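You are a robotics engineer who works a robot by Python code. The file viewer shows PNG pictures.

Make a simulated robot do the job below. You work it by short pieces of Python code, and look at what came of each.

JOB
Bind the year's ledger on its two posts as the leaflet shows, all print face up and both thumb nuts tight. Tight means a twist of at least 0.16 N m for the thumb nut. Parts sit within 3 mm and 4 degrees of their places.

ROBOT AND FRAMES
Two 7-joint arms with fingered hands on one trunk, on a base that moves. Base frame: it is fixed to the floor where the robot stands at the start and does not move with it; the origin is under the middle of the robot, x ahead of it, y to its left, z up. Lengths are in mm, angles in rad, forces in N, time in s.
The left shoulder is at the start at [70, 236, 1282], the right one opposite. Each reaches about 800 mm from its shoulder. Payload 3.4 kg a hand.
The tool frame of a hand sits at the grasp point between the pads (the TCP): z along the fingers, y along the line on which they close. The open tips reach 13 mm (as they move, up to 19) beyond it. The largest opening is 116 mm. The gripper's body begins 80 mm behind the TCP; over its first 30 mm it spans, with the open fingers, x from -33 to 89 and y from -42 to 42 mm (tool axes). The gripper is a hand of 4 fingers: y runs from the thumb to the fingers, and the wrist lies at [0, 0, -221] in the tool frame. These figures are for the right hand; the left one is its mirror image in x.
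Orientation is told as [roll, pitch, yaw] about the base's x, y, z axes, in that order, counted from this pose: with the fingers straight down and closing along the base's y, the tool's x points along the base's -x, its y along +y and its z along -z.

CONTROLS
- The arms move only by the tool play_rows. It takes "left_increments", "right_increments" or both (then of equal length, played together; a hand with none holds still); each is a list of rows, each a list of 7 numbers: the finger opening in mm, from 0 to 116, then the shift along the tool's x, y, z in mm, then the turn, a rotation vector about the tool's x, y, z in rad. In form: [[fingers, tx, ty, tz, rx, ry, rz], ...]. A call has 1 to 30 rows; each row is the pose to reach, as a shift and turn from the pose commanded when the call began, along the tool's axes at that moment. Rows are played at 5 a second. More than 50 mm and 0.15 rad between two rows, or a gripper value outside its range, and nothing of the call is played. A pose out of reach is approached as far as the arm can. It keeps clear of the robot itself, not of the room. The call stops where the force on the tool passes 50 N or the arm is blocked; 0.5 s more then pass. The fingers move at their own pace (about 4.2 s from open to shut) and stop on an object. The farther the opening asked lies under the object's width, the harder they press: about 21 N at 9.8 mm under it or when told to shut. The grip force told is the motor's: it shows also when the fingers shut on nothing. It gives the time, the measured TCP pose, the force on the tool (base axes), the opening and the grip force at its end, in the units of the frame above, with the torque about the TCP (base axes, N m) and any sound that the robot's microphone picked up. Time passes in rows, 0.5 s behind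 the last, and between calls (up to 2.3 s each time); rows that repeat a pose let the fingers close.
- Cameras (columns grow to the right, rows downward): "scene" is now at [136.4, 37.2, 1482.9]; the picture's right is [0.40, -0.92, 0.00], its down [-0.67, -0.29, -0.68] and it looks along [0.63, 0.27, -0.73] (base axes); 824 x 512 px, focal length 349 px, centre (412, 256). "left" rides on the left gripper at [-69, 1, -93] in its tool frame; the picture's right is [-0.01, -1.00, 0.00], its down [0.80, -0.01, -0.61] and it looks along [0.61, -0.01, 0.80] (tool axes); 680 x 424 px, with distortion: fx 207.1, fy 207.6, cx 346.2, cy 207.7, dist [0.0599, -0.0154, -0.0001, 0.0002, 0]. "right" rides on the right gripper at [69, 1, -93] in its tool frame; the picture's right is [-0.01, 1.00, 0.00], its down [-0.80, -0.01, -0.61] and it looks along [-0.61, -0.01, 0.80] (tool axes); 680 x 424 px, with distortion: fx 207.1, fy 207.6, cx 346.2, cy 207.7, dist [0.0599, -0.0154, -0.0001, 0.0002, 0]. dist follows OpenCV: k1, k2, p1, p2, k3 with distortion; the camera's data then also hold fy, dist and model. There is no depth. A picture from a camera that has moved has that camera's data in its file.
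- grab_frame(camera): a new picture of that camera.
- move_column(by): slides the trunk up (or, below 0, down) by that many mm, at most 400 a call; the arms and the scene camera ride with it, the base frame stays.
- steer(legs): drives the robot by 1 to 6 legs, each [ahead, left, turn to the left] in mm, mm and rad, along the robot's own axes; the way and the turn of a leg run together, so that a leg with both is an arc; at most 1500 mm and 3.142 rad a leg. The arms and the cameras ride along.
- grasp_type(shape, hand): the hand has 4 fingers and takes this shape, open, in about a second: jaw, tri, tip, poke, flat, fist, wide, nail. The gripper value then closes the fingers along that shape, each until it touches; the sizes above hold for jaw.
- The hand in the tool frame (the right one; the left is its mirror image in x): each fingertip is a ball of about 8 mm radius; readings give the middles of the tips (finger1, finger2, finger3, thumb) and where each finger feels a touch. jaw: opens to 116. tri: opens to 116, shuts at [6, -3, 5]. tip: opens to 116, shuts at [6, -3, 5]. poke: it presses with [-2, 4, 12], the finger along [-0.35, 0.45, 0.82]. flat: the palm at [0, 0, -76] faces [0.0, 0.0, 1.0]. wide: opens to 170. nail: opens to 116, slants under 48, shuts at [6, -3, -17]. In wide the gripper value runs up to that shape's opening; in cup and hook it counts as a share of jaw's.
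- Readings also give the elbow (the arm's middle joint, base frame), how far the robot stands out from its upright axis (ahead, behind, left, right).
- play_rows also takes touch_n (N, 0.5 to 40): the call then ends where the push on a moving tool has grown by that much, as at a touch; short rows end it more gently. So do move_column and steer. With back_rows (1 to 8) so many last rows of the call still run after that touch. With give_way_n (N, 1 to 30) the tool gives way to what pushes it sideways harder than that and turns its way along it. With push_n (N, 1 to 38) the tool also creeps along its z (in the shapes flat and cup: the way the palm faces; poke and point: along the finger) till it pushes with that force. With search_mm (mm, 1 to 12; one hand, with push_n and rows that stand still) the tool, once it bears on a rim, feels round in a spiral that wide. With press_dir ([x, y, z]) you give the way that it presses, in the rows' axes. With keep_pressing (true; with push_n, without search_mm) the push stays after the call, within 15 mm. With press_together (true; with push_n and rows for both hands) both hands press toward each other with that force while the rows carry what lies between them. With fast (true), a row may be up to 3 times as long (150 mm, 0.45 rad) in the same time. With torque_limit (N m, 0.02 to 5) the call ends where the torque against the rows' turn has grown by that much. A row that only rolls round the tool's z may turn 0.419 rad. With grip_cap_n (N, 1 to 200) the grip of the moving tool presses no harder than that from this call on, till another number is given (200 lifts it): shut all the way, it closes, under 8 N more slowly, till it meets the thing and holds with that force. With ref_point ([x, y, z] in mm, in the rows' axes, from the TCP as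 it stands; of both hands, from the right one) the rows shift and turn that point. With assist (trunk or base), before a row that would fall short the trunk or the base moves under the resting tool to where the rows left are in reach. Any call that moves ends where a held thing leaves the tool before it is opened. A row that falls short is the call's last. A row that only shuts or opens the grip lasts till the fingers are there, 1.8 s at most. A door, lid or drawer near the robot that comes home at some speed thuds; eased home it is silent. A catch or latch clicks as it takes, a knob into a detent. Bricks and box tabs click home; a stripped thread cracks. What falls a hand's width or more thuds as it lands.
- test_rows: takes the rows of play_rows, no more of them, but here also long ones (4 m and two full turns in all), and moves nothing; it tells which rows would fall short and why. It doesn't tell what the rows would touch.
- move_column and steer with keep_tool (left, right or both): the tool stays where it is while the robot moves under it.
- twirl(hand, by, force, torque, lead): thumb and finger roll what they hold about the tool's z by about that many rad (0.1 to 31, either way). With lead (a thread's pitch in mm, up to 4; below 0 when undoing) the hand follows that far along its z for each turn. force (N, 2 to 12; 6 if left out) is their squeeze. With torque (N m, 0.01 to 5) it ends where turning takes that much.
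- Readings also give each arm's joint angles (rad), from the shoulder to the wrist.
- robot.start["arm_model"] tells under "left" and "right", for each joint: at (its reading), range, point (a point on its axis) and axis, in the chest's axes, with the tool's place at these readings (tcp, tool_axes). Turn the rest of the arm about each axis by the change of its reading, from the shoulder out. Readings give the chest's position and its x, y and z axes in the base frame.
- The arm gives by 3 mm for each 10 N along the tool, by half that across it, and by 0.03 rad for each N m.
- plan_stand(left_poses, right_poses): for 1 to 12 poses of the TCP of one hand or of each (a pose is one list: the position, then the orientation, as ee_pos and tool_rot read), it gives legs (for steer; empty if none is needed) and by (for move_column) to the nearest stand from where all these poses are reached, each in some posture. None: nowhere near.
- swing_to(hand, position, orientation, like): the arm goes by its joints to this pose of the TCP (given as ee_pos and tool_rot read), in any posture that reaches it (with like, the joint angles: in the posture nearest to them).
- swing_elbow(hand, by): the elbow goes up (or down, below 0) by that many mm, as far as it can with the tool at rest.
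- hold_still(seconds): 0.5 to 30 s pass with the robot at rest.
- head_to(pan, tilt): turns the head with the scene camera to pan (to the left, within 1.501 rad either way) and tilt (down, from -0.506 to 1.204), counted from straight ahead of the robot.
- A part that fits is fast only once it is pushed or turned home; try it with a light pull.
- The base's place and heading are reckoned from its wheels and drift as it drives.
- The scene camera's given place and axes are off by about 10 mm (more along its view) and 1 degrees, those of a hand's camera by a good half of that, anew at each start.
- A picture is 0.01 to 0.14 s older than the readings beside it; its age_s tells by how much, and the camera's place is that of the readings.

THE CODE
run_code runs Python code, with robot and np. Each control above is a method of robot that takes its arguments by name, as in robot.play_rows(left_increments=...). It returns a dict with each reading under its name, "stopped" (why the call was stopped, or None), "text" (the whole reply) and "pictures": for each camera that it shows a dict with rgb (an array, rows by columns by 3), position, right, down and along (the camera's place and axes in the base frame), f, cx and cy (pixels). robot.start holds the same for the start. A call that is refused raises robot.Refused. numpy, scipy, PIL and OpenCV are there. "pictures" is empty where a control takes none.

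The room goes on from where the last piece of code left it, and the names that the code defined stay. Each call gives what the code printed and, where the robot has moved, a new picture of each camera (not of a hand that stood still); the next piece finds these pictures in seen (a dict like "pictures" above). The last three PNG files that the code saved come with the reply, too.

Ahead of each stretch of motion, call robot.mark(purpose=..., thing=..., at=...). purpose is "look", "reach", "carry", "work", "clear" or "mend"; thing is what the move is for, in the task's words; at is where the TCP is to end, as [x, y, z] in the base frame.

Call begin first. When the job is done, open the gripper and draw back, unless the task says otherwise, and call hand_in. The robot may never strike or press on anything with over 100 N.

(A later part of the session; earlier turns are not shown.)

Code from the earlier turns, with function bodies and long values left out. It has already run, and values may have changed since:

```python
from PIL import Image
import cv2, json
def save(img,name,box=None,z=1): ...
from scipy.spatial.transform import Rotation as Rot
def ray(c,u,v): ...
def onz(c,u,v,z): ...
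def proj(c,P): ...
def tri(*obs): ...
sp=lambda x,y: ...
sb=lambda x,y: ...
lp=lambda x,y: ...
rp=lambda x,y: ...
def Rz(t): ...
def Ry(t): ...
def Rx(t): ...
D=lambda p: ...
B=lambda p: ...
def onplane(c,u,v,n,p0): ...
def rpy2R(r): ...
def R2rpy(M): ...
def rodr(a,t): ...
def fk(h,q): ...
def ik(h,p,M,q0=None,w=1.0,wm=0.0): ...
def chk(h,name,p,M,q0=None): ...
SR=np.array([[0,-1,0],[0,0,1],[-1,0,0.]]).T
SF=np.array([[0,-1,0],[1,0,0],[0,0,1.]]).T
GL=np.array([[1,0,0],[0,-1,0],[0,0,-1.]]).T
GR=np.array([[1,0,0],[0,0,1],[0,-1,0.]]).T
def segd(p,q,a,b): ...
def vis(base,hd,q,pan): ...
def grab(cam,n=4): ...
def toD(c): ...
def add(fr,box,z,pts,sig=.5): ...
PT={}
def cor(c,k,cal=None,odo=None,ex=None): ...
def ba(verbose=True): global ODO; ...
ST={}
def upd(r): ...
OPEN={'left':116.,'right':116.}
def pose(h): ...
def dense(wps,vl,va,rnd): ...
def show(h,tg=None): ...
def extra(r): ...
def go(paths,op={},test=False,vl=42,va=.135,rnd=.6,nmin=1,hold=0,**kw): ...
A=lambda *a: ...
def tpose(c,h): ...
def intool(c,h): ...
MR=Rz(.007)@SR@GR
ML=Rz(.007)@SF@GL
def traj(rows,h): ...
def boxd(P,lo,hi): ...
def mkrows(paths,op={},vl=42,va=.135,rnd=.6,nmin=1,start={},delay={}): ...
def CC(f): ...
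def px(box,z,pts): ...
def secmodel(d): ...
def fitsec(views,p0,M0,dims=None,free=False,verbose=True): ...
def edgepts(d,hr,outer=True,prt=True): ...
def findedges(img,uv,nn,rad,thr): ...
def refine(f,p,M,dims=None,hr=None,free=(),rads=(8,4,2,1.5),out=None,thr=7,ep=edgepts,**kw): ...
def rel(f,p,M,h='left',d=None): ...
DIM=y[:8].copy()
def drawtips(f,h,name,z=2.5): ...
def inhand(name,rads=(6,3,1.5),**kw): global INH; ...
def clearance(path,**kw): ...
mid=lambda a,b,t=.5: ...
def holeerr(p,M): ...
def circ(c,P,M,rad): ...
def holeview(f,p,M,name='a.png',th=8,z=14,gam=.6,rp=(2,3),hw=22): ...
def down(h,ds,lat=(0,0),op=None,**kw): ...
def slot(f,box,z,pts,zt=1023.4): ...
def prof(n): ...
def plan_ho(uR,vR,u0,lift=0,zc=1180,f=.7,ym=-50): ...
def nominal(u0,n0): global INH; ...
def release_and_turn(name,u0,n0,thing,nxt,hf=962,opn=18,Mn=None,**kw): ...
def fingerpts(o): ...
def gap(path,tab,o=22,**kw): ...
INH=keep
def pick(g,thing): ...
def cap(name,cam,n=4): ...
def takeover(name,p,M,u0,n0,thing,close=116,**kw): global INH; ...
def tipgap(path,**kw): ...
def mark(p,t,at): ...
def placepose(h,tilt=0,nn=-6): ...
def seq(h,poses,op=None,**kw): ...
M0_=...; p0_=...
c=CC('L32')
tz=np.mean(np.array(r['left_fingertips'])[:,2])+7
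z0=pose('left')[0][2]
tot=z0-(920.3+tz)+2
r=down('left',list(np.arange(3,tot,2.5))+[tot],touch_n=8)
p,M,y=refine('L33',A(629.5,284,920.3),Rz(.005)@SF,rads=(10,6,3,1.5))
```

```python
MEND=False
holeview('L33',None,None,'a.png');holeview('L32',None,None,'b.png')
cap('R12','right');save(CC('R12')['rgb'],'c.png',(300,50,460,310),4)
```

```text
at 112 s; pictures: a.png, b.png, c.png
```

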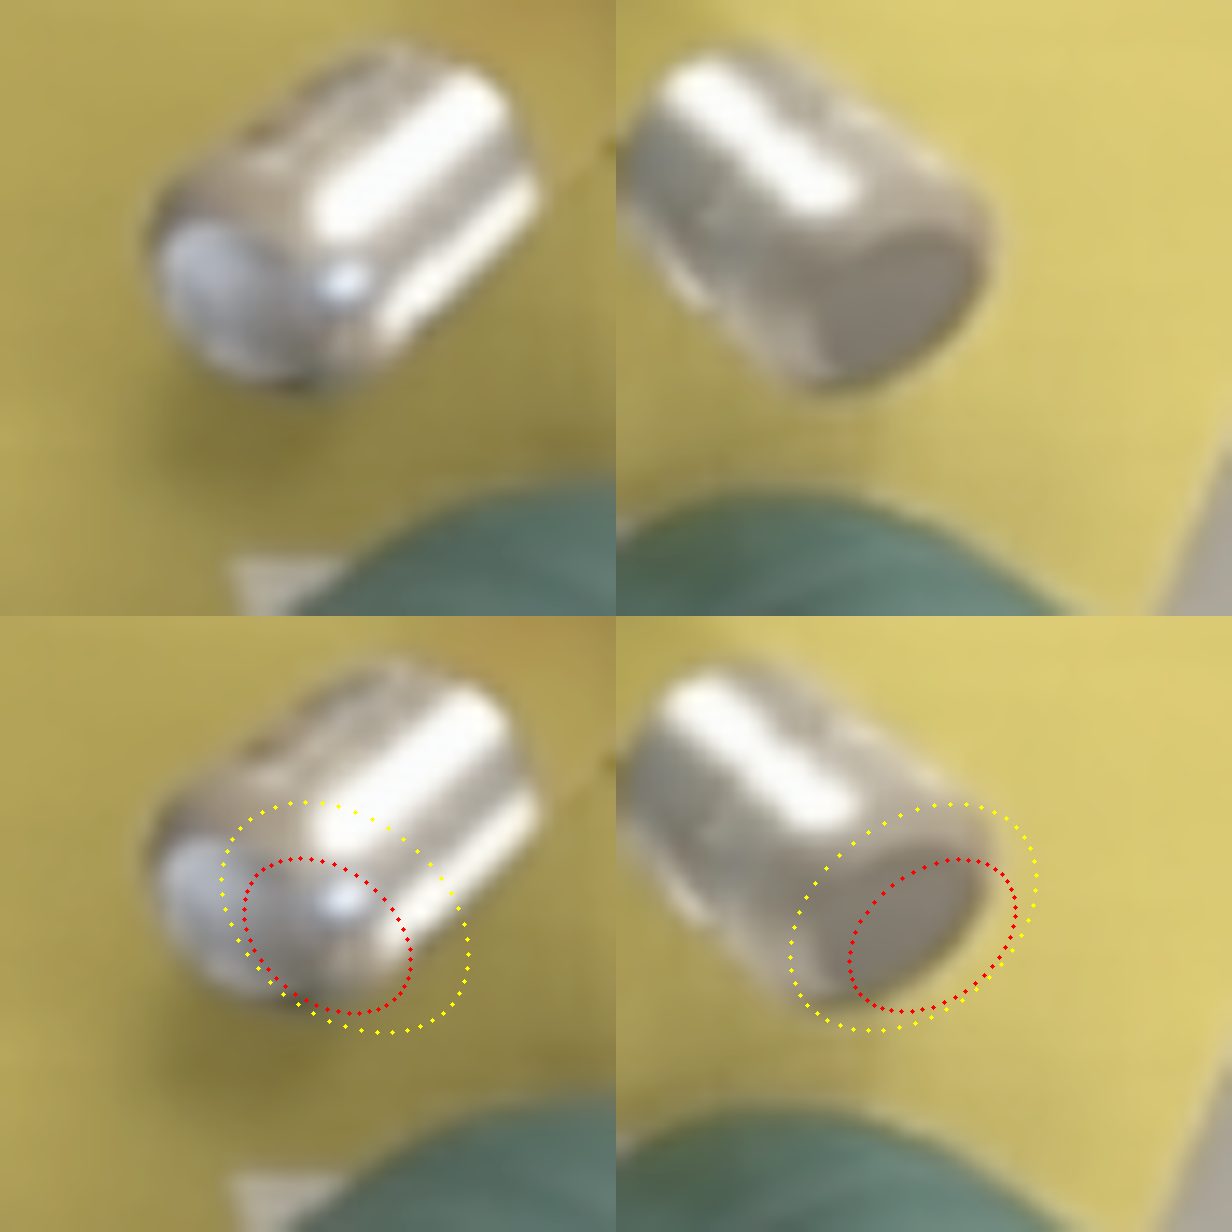

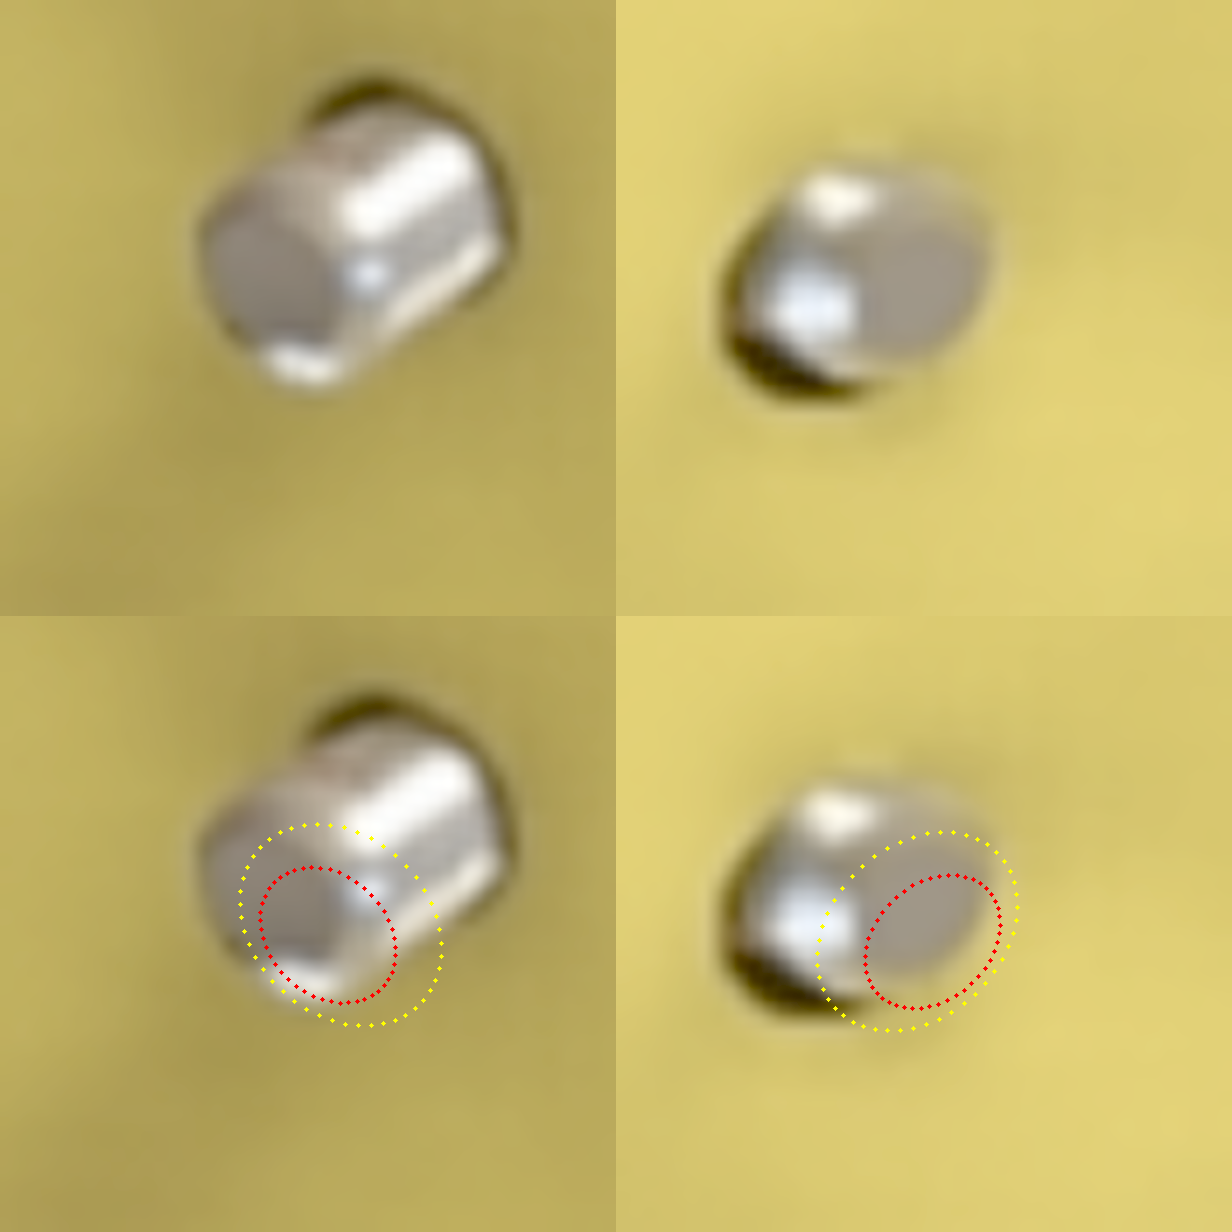

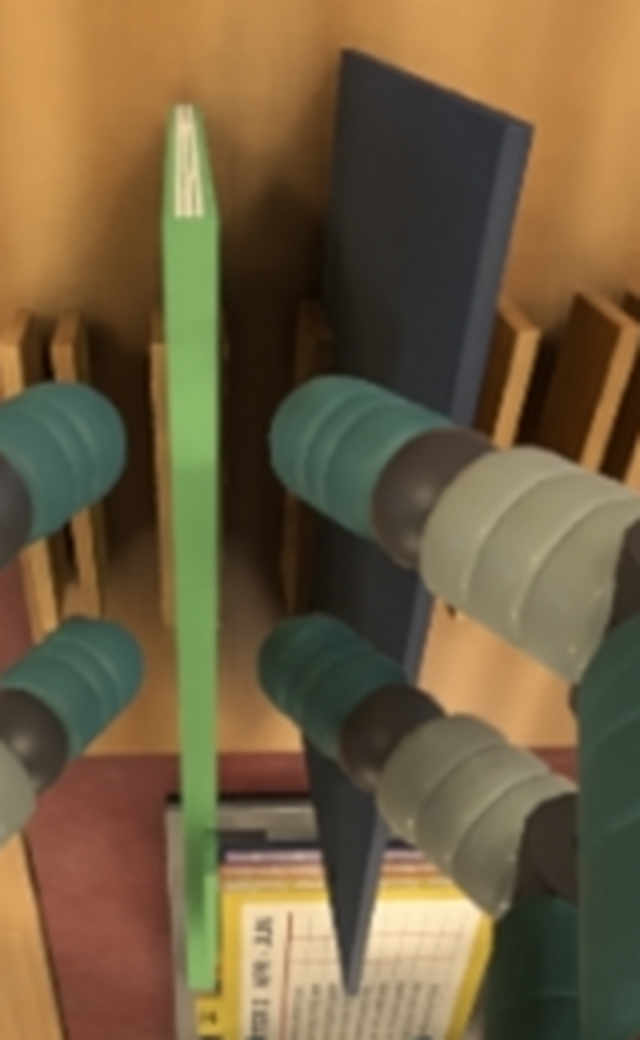

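```python
def tipfrom(f,pts,z=14,hw=22):
    c=CC(f);o=[]
    for i,(k,(x,y)) in enumerate(zip(('pn1','pf1'),pts)):
        u,v=proj(c,PT[k])[0];x0,y0=int(u)-hw,max(0,int(v)-hw);o.append((x0+(x-i*2*hw*z)/z-.5,y0+y/z-.5))
    zs=np.arange(940,951,.05);d=[abs(np.linalg.norm(onz(c,*o[0],h)-onz(c,*o[1],h))-80) for h in zs];h=zs[np.argmin(d)]
    return np.array([onz(c,*q,h) for q in o])
T1,T2=tipfrom('L33',[(243,300),(900,303)]),tipfrom('L32',[(275,283),(915,292)]);print(T1,T2)
PT0={k:v.copy() for k,v in PT.items()}
PT['pn1'],PT['pf1']=(T1+T2)/2;PT['pn1'][2]=PT['pf1'][2]=946
a,b=slot('R12',(300,50),4,[(161,217),(219,217),(188,992),(216,992)])
uR=170;g=a+(b-a)*(210-uR)/210;g[2]=1010;print(g)
MH=Rz(-1.1)@Ry(.28)@SR;GH=A(725,135,1065);OPEN['left']=158.
if abs(g[0]-779.5)<2 and pick(g,'quarter 1 section'):
    pr,Mr=pose('right');uR=210-(pr[1]-a[1]);vR=135-(1023.4-pr[2]);print(uR,vR)
    MH=Rz(-1.1)@Ry(.10)@SR
    path,ok=plan_ho(uR,vR,104,lift=60,ym=-20,f=.75)
```

```text
[[655.254 270.908 946.7  ]
 [735.253 271.33  946.7  ]] [[655.615 271.241 946.5  ]
 [735.617 271.647 946.5  ]]
right end [ 780.1 -235.  1023.4] left end [ 778.7  -22.3 1023.4] thick 8.4
[ 779.843 -194.464 1010.   ]
left [ 698.4  189.1 1080.3] err [ 0.4  0.9 -1.8] [-0.001  0.002  0.004] F [-0.1 -0.2 -0.4] T [-0.04  0.01 -0.02] w 158.2 g 0.0
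right [ 779.6 -194.5 1009.7] err [-0.2 -0.  -0.3] [ 0.001  0.003 -0.004] F [-0.5  0.3  0.1] T [-0.01  0.   -0.01] w 16.9 g 0.0
t 116.5 stopped: None {"left joints allow a turn about the tool's z of": [3.84, -3.84], "right joints allow a turn about the tool's z of": [2.793, -3.142]}
[0.988, 0.972, -1.419, 2.129, -2.365, 0.178, 0.353] [ 450.448  646.747 1190.1  ]
right [ 779.5 -194.4 1009.2]  F [ 0.3  0.5 -0.3] T [-0.04  0.04  0.03] w 4.0 g 21.0
t 117.9 stopped: None {'left_mean force': [0.0, 0.03, -0.1], 'right_mean force': [0.02, -0.19, 0.11], 'right_touch': [[18.8, 5.3, 3.9], [-19.3, 4.9, 3.8], [-18.3, -3.9, 4.4], [19.1, -2.9, 3.8]], "right joints allow a turn about the tool's z of": [2.793, -3.142]}
169.46392055979487 120.80000000000007
[(1, 223), (1, 219), (1, 213), (1, 202), (1, 191), (1, 180), (3, 173), (-1, 164), (-1, 153), (-1, 143), (-1, 134), (-1, 126), (-1, 119), (-1, 113), (-1, 106), (-1, 97), (-1, 86), (-1, 72), (-1, 60), (-1, 52), (-1, 47), (-1, 45)]
every row is in reach
at 118 s; pictures: scene, right, left
```

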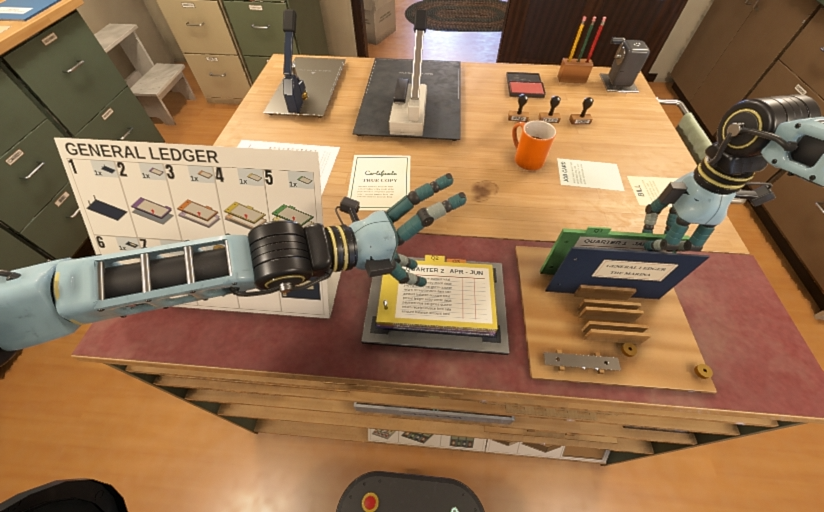

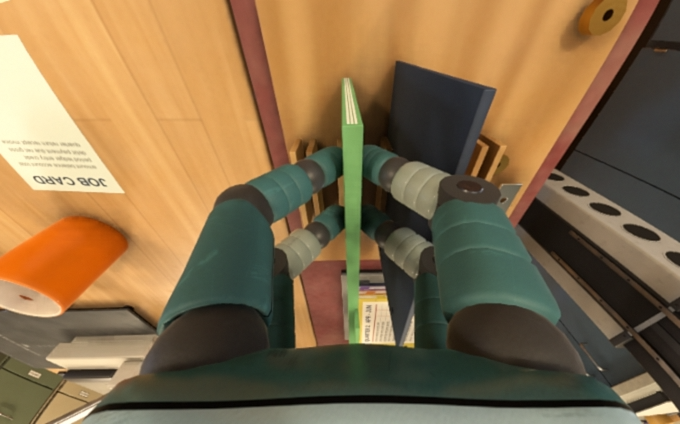

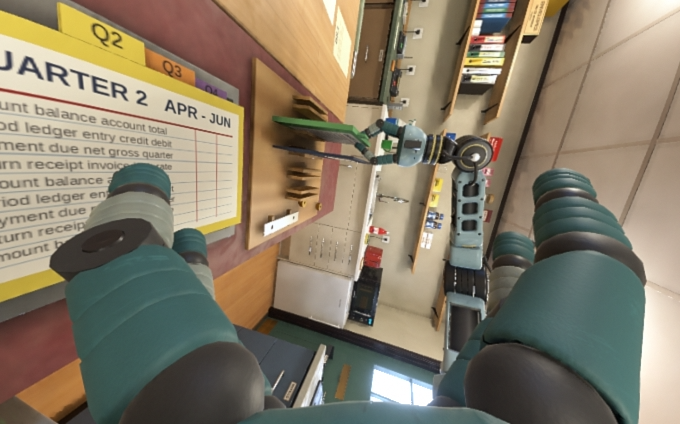

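```python
K2=dict(vl=23,va=.09,rnd=1.0);print(len(mkrows(path,**K2)['right_increments']))
mark('carry','quarter 1 section',path['right'][-1][0])
r=go(path,**K2)
cap('L34','left',6);pr,Mr=pose('right');M=Mr@GR.T;p=pr-M@A(uR,vR,-4.5)
p,M,y=refine('L34',p,M,rads=(10,6,6,3,1.5),out='a.png');rel('L34',p,M)
print([(M.T@(pr+Mr@np.array(t)-p)).round(1) for t in ST['right_fingertips']])
```

```text
26
right [ 668.8   98.2 1117.9] err [-2.   1.2  0.3] [-0.004  0.     0.005] F [ 0.6  0.7 -1.4] T [-0.07  0.06  0.01] w 4.2 g 20.2
t 123.7 stopped: None {'right_touch': [[18.9, 5.3, 3.3], [-19.6, 4.5, 4.5], [-19.6, -2.3, 3.9], [18.2, -3.6, 3.4]], "right joints allow a turn about the tool's z of": [1.047, -5.236]}
edge res {0: (37, 0.06, 0.06), 1: (29, 0.01, 0.12), 3: (15, 0.28, 0.28), 4: (30, -0.03, 0.06), 5: (26, 0.0, 0.05), 6: (30, -0.01, 0.07), 7: (15, -0.22, 0.22), 8: (1, 1.25, 1.25)}
in tool: hn [-85.25  39.07  67.72] hf [-86.25 -39.23  51.34] TCP in sec [99.3 78.4 58.6] rot [ 0.206 -0.002 -0.013]
[array([185.7, 117.7,   3.8]), array([148.7, 118.6,   5.2]), array([147.8, 118. , -13.6]), array([184.9, 117.6, -13.4])]
at 124 s; pictures: scene, right, a.png
```

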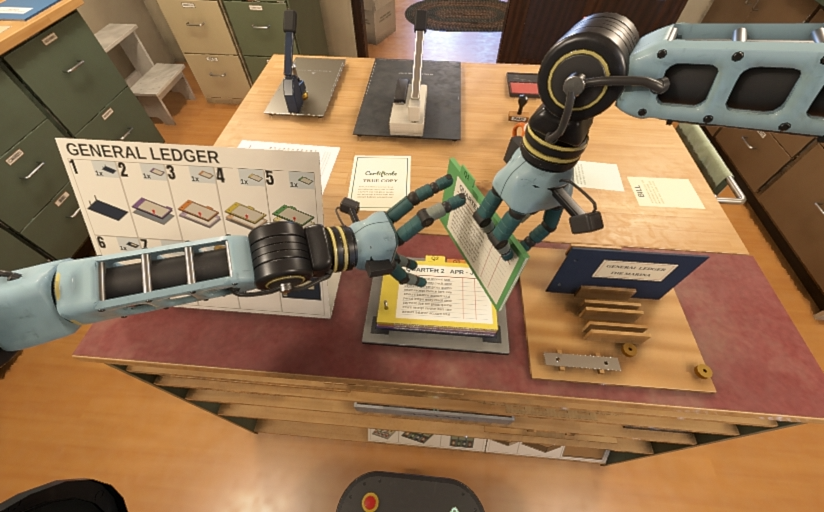

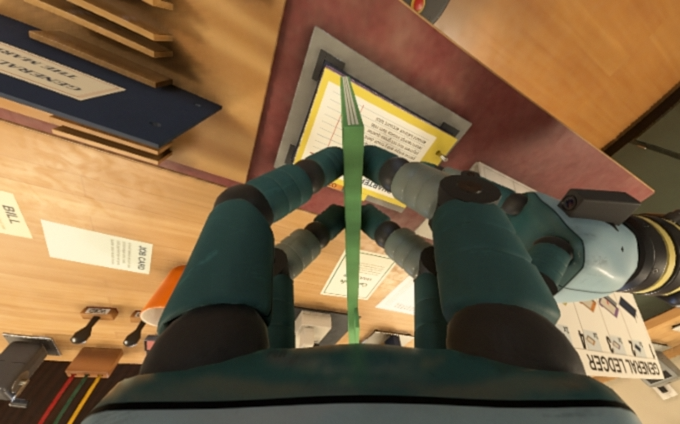

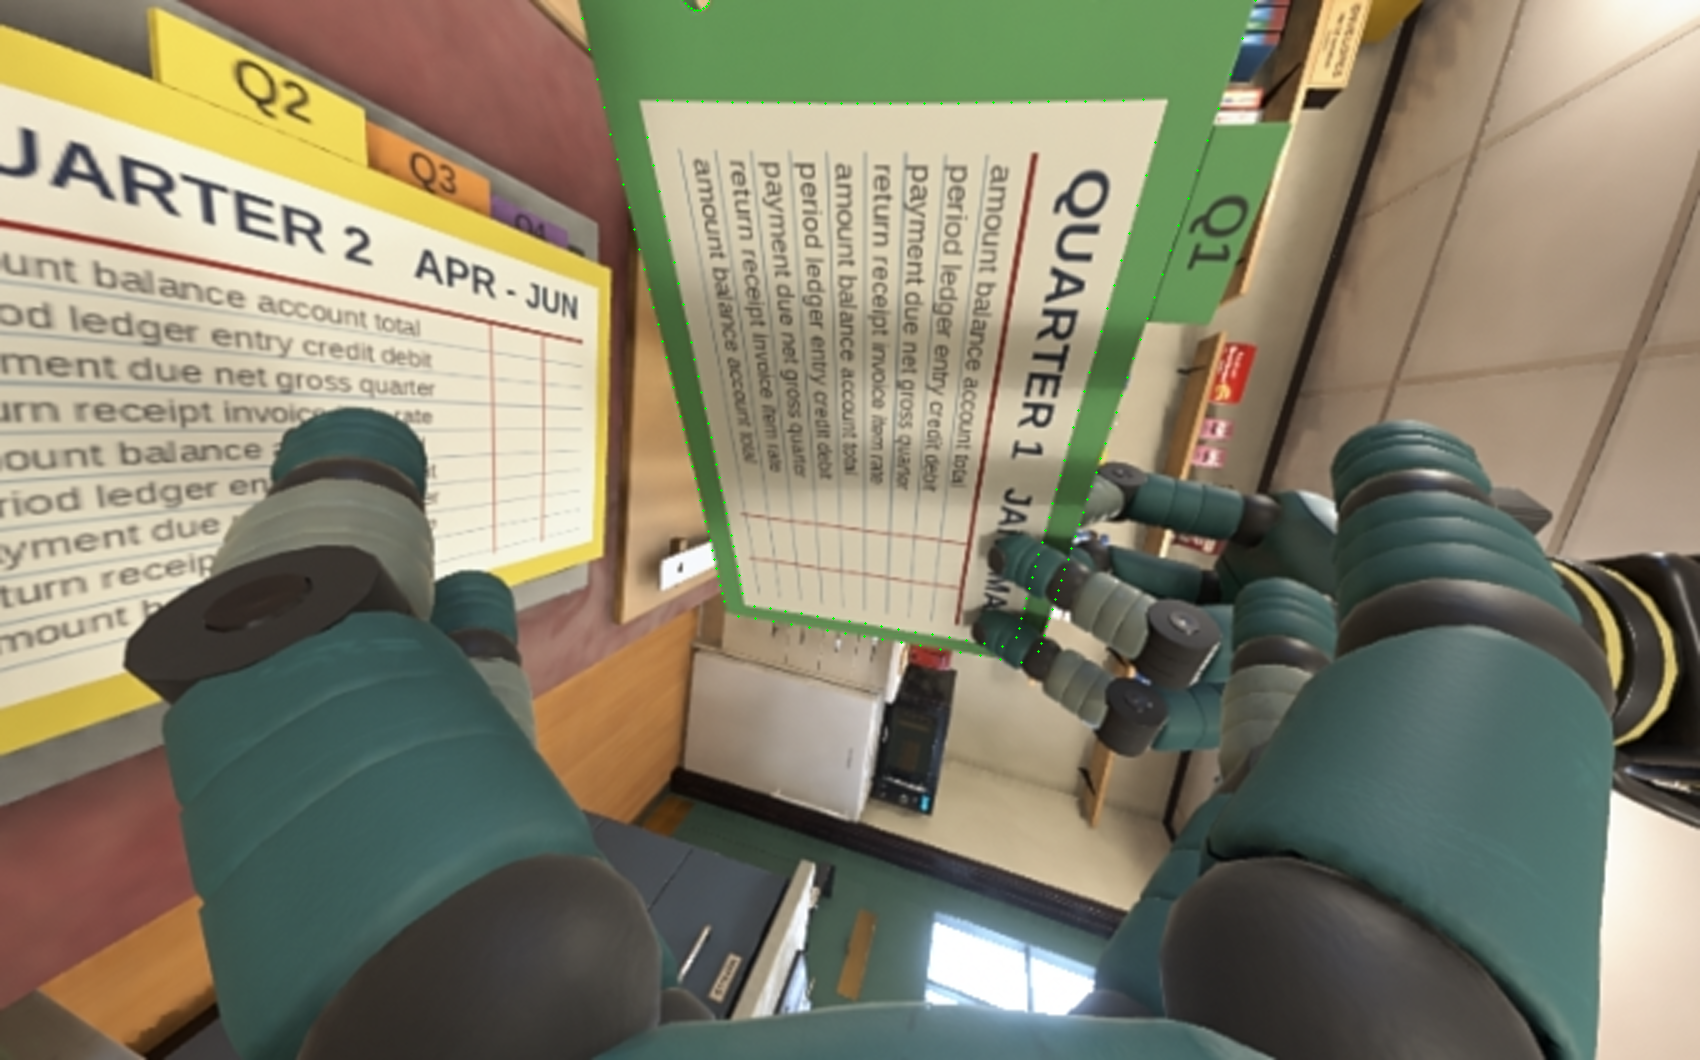

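```python
c=CC('L34');print([(M.T@(onplane(c,x/2.5-.5,y_/2.5-.5,M[:,2],p)-p)).round(1) for x,y_ in((1150,322),(1214,323),(1288,124))])
def takeover(name,p,M,u0,n0,thing,close=118,dv=-3.5,**kw):
    global INH
    vc=DIM[1]/2+dv
    g=p+M@A(u0,vc,n0+2);path={'left':[(g+M[:,2]*35,M@GL),(g,M@GL)]}
    t=robot.test_rows(**mkrows(path,vl=16,va=.07))['text']
    if 'every row is in reach' not in t: print(t);return
    mark('reach',thing,g);r=go(path,vl=16,va=.07);print(r['left_joint angles'])
    cap(name,'left',6);p,M,y=refine(name,p,M,rads=(10,6,4,1.5),**kw);INH=rel(name,p,M);t=-INH[1].T@INH[0]
    if r['stopped'] or abs(t[1]-vc)>3.5 or abs(t[2]-n0)>4.5 or abs(t[0]-u0)>3.5: return
    d=[float(u0-t[0]),float(t[1]-vc),float(t[2]-n0)]
    r=upd(robot.play_rows(left_increments=[[close]+d+[0,0,0]]*9));OPEN['left']=float(close);show('left');show('right');extra(r);print(r['left_fingertips'])
    INH=(-GL.T@A(u0,vc,n0+2),GL.T.copy());return inhand(name+'c',rads=(10,6,4,1.5),**kw)
res=takeover('L35',p,M,102.5,-14,'quarter 1 section')
```

```text
[array([ 73.5, 135.6,  -0. ]), array([ 73.1, 149.7,  -0. ]), array([ 35.8, 148. ,  -0. ])]
left [ 727.3  125.9 1059.9] err [0.9 0.5 1.3] [ 0.001 -0.004 -0.   ] F [-0.1  0.9 -0.1] T [-0.   -0.01 -0.03] w 158.2 g 0.1
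t 126.1 stopped: None {'right_touch': [[19.2, 5.4, 4.3], [-19.4, 3.9, 3.8], [-19.0, -3.1, 4.5], [17.4, -3.7, 4.0]], "left joints allow a turn about the tool's z of": [3.491, -4.014]}
[0.724, 0.656, -1.253, 1.838, -2.512, 0.01, 0.264]
edge res {0: (35, 0.06, 0.14), 1: (32, 0.18, 0.19), 3: (14, 0.41, 0.41), 4: (30, -0.03, 0.08), 5: (25, -0.13, 0.13), 6: (30, 0.0, 0.14), 7: (14, -0.21, 0.21)}
in tool: hn [-88.9   36.2  -12.05] hf [-88.89 -43.79 -12.45] TCP in sec [102.5  63.5 -12.3] rot [0.005 0.    0.   ]
left [ 728.5  124.1 1060.1]  F [0.1 3.1 1.4] T [-0.14  0.01 -0.07] w 140.3 g 20.6
right [ 667.9   97.  1115.8]  F [-0.1 -3.3 -2.4] T [-0.14  0.15 -0.14] w 4.9 g 21.0
t 128.0 stopped: None {'left_mean force': [-1.64, 2.5, 1.26], 'left_touch': [[-18.9, 67.0, -9.3], [19.1, 65.7, -10.0], [19.3, -69.2, -10.1], [-18.8, -68.7, -8.7]], 'right_mean force': [1.75, -2.31, -2.95], 'right_touch': [[18.8, 4.5, 3.7], [-17.9, 4.5, 2.7], [-18.9, -3.9, 4.0], [18.4, -2.6, 4.2]], "left joints allow a turn about the tool's z of": [3.491, -4.014]}
[[-18.4, 73.9, -1.1], [19.5, 74.1, -0.4], [19.3, -76.3, -1.9], [-18.8, -76.2, -2.3]]
edge res {0: (33, -0.11, 0.13), 1: (29, 0.17, 0.18), 3: (15, 0.34, 0.34), 4: (30, -0.01, 0.08), 5: (26, -0.12, 0.12), 6: (30, -0.02, 0.07), 7: (14, -0.2, 0.2)}
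in tool: hn [-87.54  39.45  -7.42] hf [-88.56 -40.54  -7.98] TCP in sec [101.4  65.7  -9.9] rot [ 0.007  0.026 -0.013]
at 128 s; pictures: scene, left
```

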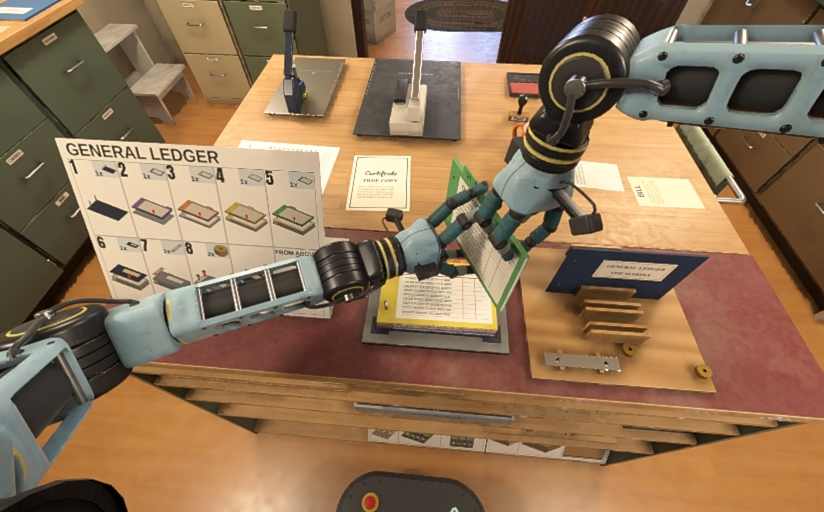

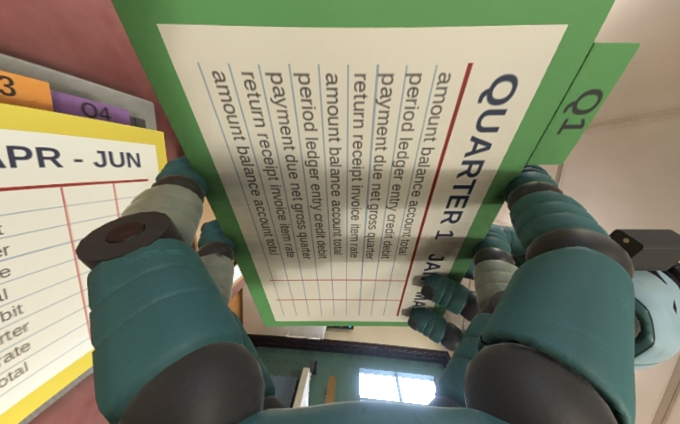

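```python
def release_and_turn(name,thing,nxt,hf,tab,opn=18,Mn=None,up=16,**kw):
    Mn=MR if Mn is None else Mn
    mark('clear',thing,pose('right')[0]+[0,0,45])
    r=upd(robot.play_rows(right_increments=[[22,0,0,0,0,0,0]]));OPEN['right']=22.;show('left');extra(r)
    p,M=inhand(name,rads=(12,8,6,3,1.5),**kw);t=-INH[1].T@INH[0]
    if any(k is None or k[2]>-6 for k in r.get('left_touch',[None])): return
    tg=placepose(hf);pl,Ml=pose('left');pr,Mr=pose('right')
    path={'left':[((pl+tg[0])/2+[0,-5,up],mid(Ml,tg[1],.5)),tg],'right':[(pr-Mr[:,2]*55,Mr),(A(nxt[0],nxt[1]+40,1130),mid(Mr,Mn,.85)),(nxt,Mn)]}
    KW=dict(vl={'left':20,'right':32},va={'left':.09,'right':.12},delay={'left':4})
    clearance(path,**KW);gp=gap(path,tab,**KW);print(gp[:8],tipgap(path,**KW))
    if tipgap(path,**KW)<8 or min(gp[3:])<10: return
    mark('carry',thing,tg[0]);r=go(path,{'right':lambda t:22 if t<.4 else opn},**KW)
    p,M=inhand(name+'b',rads=(12,8,6,3,1.5),**kw);holeerr(p,M);return p,M
res=release_and_turn('L36','quarter 1 section',A(736.8,-204,1068),965,36)
```

```text
left [ 728.7  124.8 1060. ]  F [-0.3  0.3 -0.1] T [-0.02 -0.04  0.02] w 140.3 g 21.0
t 130.1 stopped: None {'left_mean force': [-0.35, 0.89, 0.37], 'left_touch': [[-19.3, 68.2, -9.0], [18.6, 66.5, -9.5], [18.4, -68.9, -9.5], [-19.1, -66.7, -8.3]], 'right_mean force': [0.32, -0.7, -0.53], "right joints allow a turn about the tool's z of": [1.047, -5.236]}
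edge res {0: (32, -0.01, 0.16), 1: (28, 0.12, 0.18), 3: (16, 0.3, 0.41), 4: (30, -0.0, 0.02), 5: (27, -0.05, 0.06), 6: (30, -0.04, 0.09), 7: (16, -0.15, 0.15)}
in tool: hn [-87.5   40.49  -8.52] hf [-88.52 -39.5   -8.14] TCP in sec [101.4  66.8  -9.9] rot [-0.005  0.018 -0.013]
zmin,posts,rack,right [(990, 122, 101, 0), (990, 122, 101, 0), (990, 122, 101, 0), (990, 122, 101, 11), (989, 119, 101, 10), (986, 114, 101, 10), (981, 105, 100, 29), (976, 92, 98, 51), (971, 79, 96, 76), (967, 66, 94, 105), (963, 54, 92, 135), (961, 43, 89, 164), (959, 34, 87, 186), (957, 28, 85, 199), (957, 22, 82, 207), (956, 17, 80, 209), (954, 12, 77, 209), (953, 7, 73, 210), (952, 6, 70, 212), (951, 5, 67, 214), (951, 5, 68, 218), (951, 6, 72, 223), (952, 8, 76, 229), (953, 12, 81, 238), (955, 12, 87, 247), (956, 11, 91, 255), (957, 11, 94, 261), (957, 11, 95, 263)]
every row is in reach
[6, 6, 17, 26, 33, 50, 67, 81] 61.8316533564432
left [694.9 182.  956. ] err [-0.4 -1.4  0.9] [ 0.003 -0.003  0.002] F [ 0.   0.  -0.4] T [ 0.05 -0.02  0.01] w 140.3 g 21.0
right [ 737.3 -205.  1071.5] err [ 0.5 -1.   3.5] [-0.003  0.001 -0.003] F [ 0.5 -0.   0.2] T [0.01 0.01 0.02] w 18.0 g 0.0
t 136.2 stopped: None {'left_touch': [[-19.1, 67.6, -9.0], [18.0, 66.8, -10.2], [18.2, -67.2, -8.1], [-19.1, -66.7, -9.4]], "left joints allow a turn about the tool's z of": [4.189, -2.269], "right joints allow a turn about the tool's z of": [2.618, -3.316]}
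edge res {0: (35, -0.01, 0.1), 1: (34, 0.19, 0.2), 3: (16, 0.09, 0.09), 4: (30, -0.02, 0.08), 5: (30, -0.04, 0.09), 6: (30, -0.0, 0.1), 7: (16, -0.32, 0.32)}
in tool: hn [-87.5   40.53  -8.51] hf [-88.52 -39.47  -8.22] TCP in sec [101.4  66.8  -9.8] rot [-0.003  0.016 -0.013]
hole-post near [-0.08 -2.26 20.16] far [-0.09 -2.03 20.42] normal [-0.003 -0.006  1.   ]
at 136 s; pictures: scene, right, left
```

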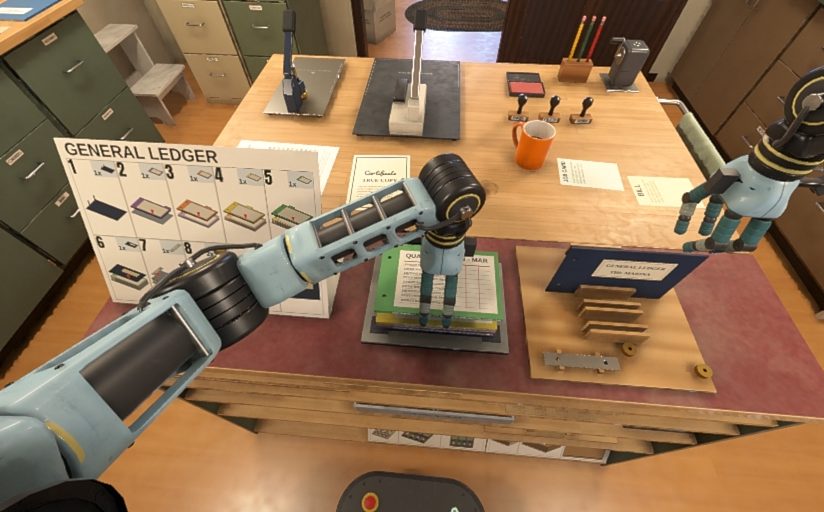

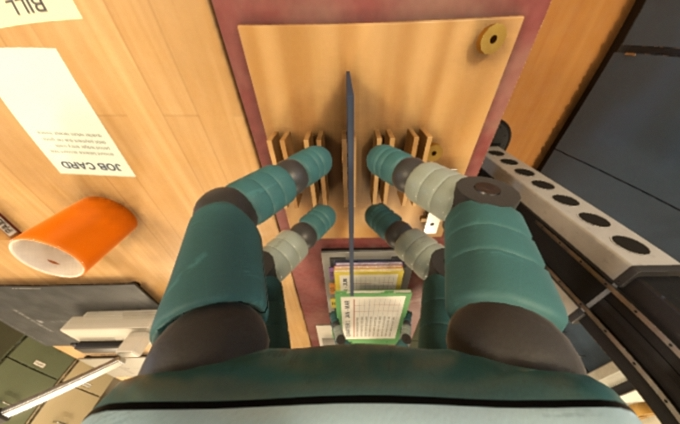

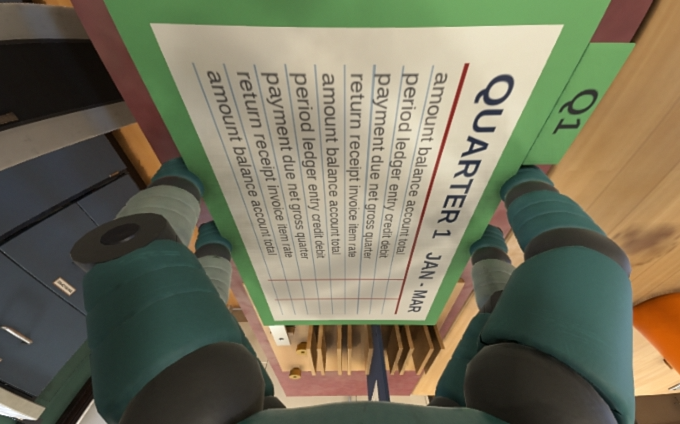

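```python
mark('carry','quarter 1 section',placepose(939)[0])
r=down('left',[2,5,8,9.5],lat=(0.1,1.1));a=pose('left')[0]
p,M=inhand('L37');holeerr(p,M);print('reading - camera',(a-pose('left')[0]).round(2))
cap('S7','scene',8);c=CC('S7')
im=cv2.resize(c['rgb'][235:345,355:435],None,fx=10,fy=10,interpolation=cv2.INTER_CUBIC)
for P in(PT['pn1']+[0,0,11],PT['pf1']+[0,0,11],PT['jFL']):
    u,v=proj(c,P)[0];cv2.circle(im,(int((u-355+.5)*10),int((v-235+.5)*10)),3,(255,0,0),-1)
Image.fromarray(im).save('a.png')
```

```text
left [695.1 184.3 947.3]  F [-1.1 -0.4 -0.7] T [0.   0.01 0.  ] w 140.3 g 21.0
t 137.4 stopped: None {'left_touch': [[-19.4, 68.1, -9.6], [18.7, 66.6, -9.6], [19.1, -68.3, -9.8], [-19.5, -66.2, -9.1]], "left joints allow a turn about the tool's z of": [4.189, -2.269]}
edge res {0: (35, -0.07, 0.11), 1: (33, 0.16, 0.22), 3: (16, 0.12, 0.12), 4: (30, -0.01, 0.09), 5: (30, -0.06, 0.1), 6: (30, -0.01, 0.12), 7: (16, -0.32, 0.32)}
in tool: hn [-87.5   40.51  -8.54] hf [-88.51 -39.48  -8.22] TCP in sec [101.4  66.8  -9.8] rot [-0.004  0.016 -0.013]
hole-post near [-2.22  1.16 10.29] far [-2.23  1.26 10.45] normal [-0.002 -0.004  1.   ]
reading - camera [ 1.86 -0.42  1.14]
at 137 s; pictures: scene, left, a.png
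```

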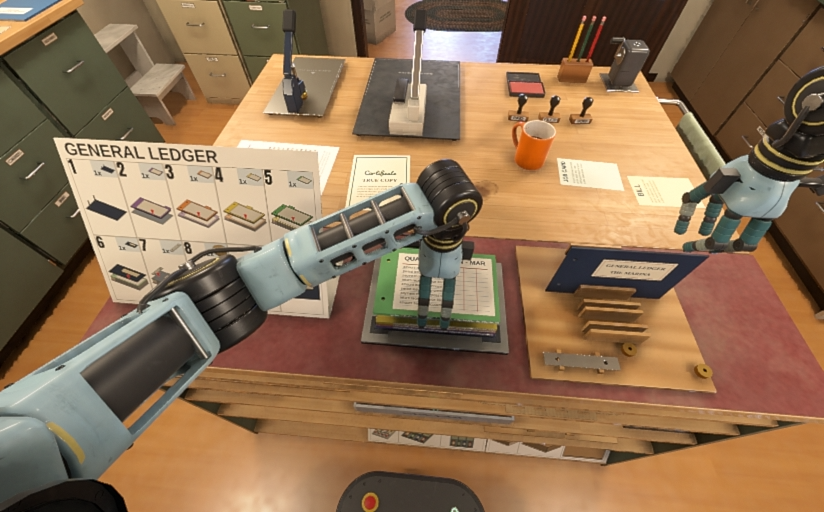

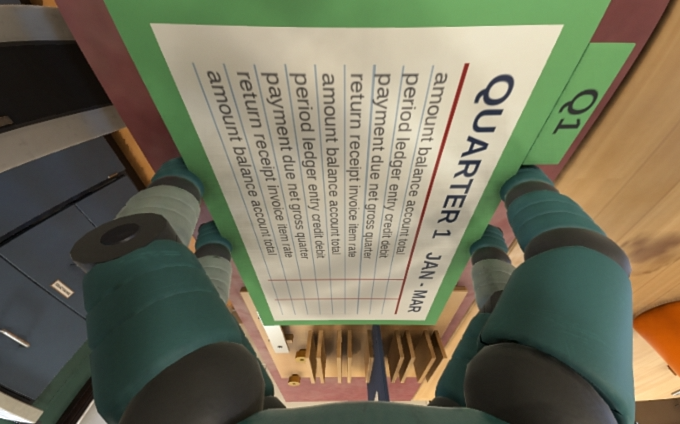

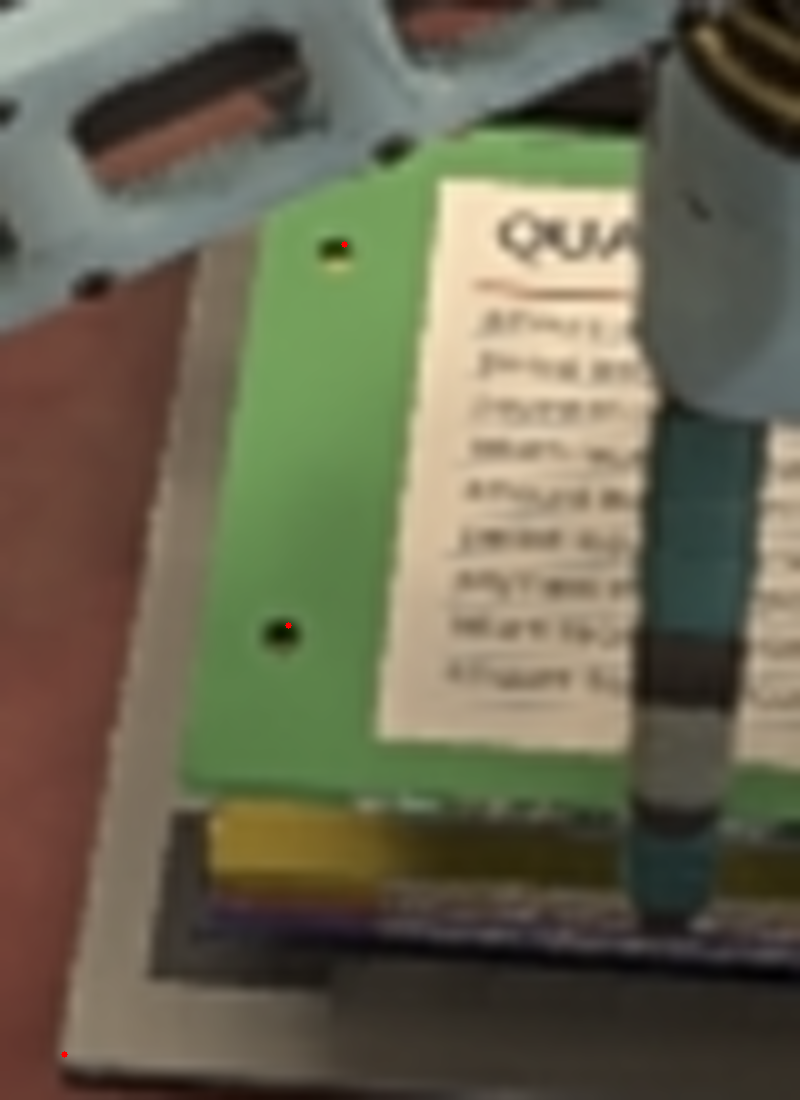

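```python
r=down('left',[.5,1.5,3,4.5,6,7],lat=(0.6,-0.5),touch_n=3)
p,M=inhand('L38',rads=(10,6,3,1.5));holeerr(p,M)
if abs(Rot.from_matrix(INH[1]@GL).as_rotvec()[1]-.016)<.012 and r['stopped'] is None:
    h=(p+M@A(13.6,67,0))[2];tot=h-937
    r=down('left',list(np.arange(2,tot,2.))+[tot],touch_n=3)
    p,M=inhand('L39',rads=(10,6,3,1.5));holeerr(p,M)
```

```text
left [695.3 182.7 939.2]  F [ 0.   0.  -0.3] T [ 0.01  0.02 -0.04] w 140.3 g 21.4
t 139.0 stopped: None {'left_touch': [[-18.9, 67.7, -9.4], [18.8, 66.7, -8.8], [19.0, -67.8, -8.6], [-19.7, -66.9, -8.5]], "left joints allow a turn about the tool's z of": [4.189, -2.269]}
edge res {0: (35, 0.01, 0.09), 1: (35, 0.12, 0.17), 3: (16, 0.16, 0.28), 4: (30, -0.02, 0.07), 5: (30, -0.0, 0.09), 6: (30, -0.0, 0.1), 7: (16, -0.12, 0.12)}
in tool: hn [-87.56  40.37  -9.94] hf [-88.54 -39.62  -9.46] TCP in sec [101.7  66.7  -9.4] rot [-0.006 -0.003 -0.012]
hole-post near [ 0.74 -0.48  5.02] far [ 0.73 -0.55  4.88] normal [ 0.002 -0.021  1.   ]
at 139 s; pictures: scene, left
```

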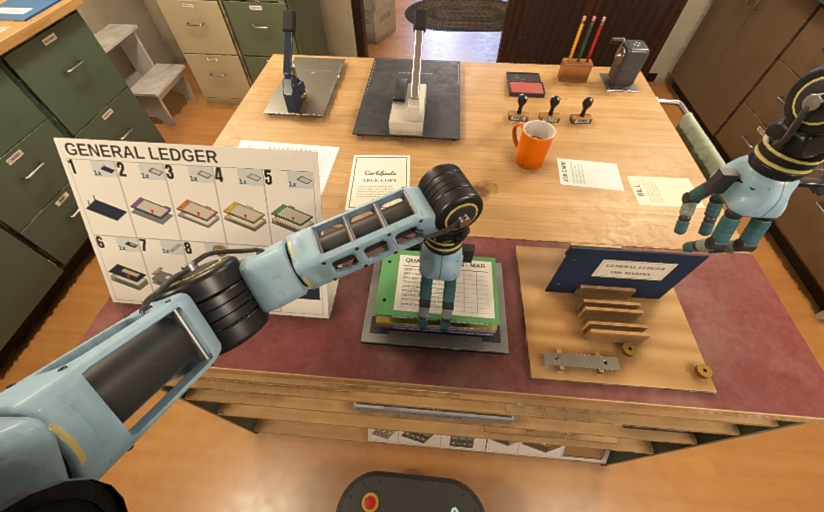

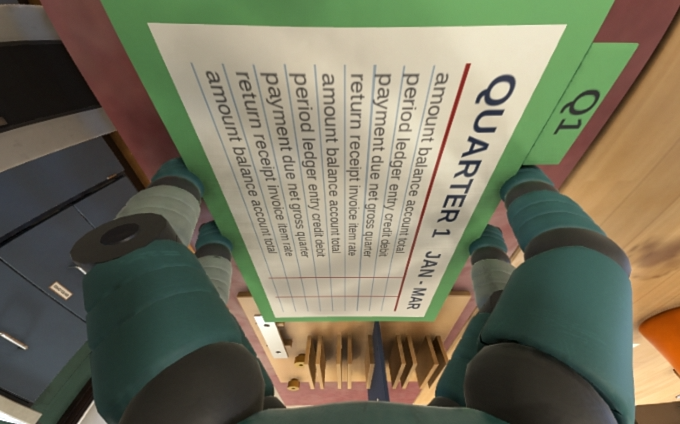

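```python
r=down('left',[1.5,3,5,7],lat=(-0.3,0.3),touch_n=3)
p,M=inhand('L39',rads=(10,6,3,1.5));holeerr(p,M)
cap('S8','scene',8);save(CC('S8')['rgb'],'a.png',(355,235,435,345),9)
```

```text
left [694.2 183.2 934.3]  F [ 1.1 -1.2  0.5] T [ 0.08  0.1  -0.04] w 140.3 g 20.6
t 140.2 stopped: None {'left_touch': [[-18.7, 68.3, -9.7], [17.8, 67.2, -8.7], [18.8, -68.1, -8.2], [-19.0, -66.4, -9.4]], "left joints allow a turn about the tool's z of": [4.189, -2.269]}
edge res {0: (35, -0.01, 0.1), 1: (35, 0.07, 0.16), 3: (16, 0.4, 0.42), 4: (30, -0.04, 0.06), 5: (30, -0.03, 0.1), 6: (30, 0.01, 0.11), 7: (16, -0.22, 0.22)}
in tool: hn [-87.48  40.29 -10.65] hf [-88.45 -39.7  -10.14] TCP in sec [101.7  66.7  -9.5] rot [-0.006 -0.011 -0.012]
hole-post near [ 0.    0.63 -0.02] far [-0.    0.55 -0.07] normal [ 0.001 -0.03   1.   ]
at 140 s; pictures: scene, left, a.png
```

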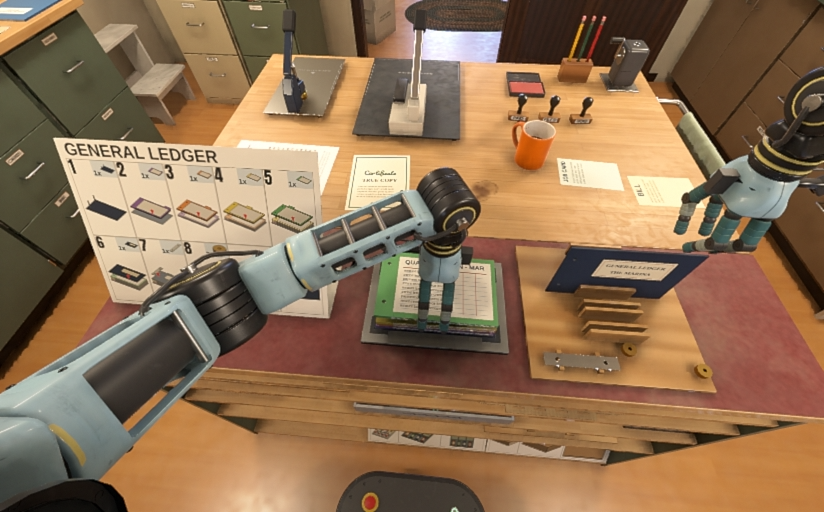

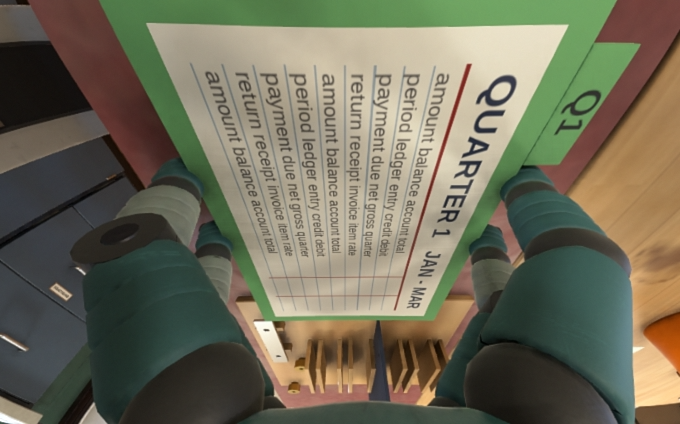

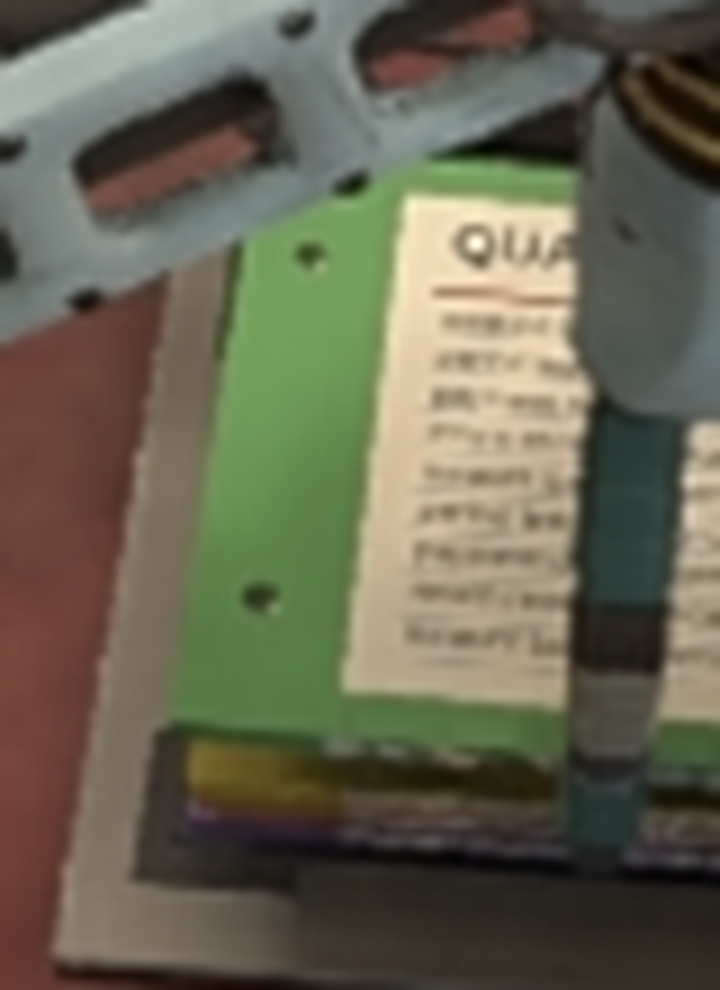

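```python
r=down('left',[2,4,6,7],lat=(0.3,-0.3),touch_n=3.5)
mark('clear','quarter 1 section',pose('left')[0]+[0,0,80])
r=down('left',[0.5,1.5,2,2],op=160)
p,M=inhand('L40',rads=(16,12,8,4,1.5),out='a.png');holeerr(p,M)
cap('R13','right');save(CC('R13')['rgb'],'b.png',(300,50,460,310),4)
```

```text
left [694.9 183.1 925.9]  F [-0.6  0.3 -0.4] T [0.04 0.   0.02] w 140.2 g 21.2
t 141.6 stopped: None {'left_touch': [[-19.4, 67.9, -8.8], [19.6, 67.4, -9.1], [18.3, -67.9, -8.0], [-19.6, -66.7, -8.5]], "left joints allow a turn about the tool's z of": [4.189, -2.269]}
left [695.9 182.5 924.6]  F [ 0.8 -0.8  0. ] T [0.   0.01 0.  ] w 160.1 g 0.2
t 143.4 stopped: None {"left joints allow a turn about the tool's z of": [4.189, -2.269]}
edge res {0: (35, -0.02, 0.08), 1: (35, 0.02, 0.13), 3: (16, 0.61, 0.61), 4: (30, 0.05, 0.05), 5: (30, -0.03, 0.06), 6: (30, 0.01, 0.1), 7: (16, -0.28, 0.28)}
in tool: hn [-88.3   40.49  -2.83] hf [-88.66 -39.5   -2.34] TCP in sec [102.   67.5  -4.1] rot [-0.006  0.017 -0.005]
hole-post near [  1.43   0.44 -17.59] far [  1.43  -0.09 -17.8 ] normal [ 0.003 -0.     1.   ]
at 143 s; pictures: scene, left, a.png, b.png
```

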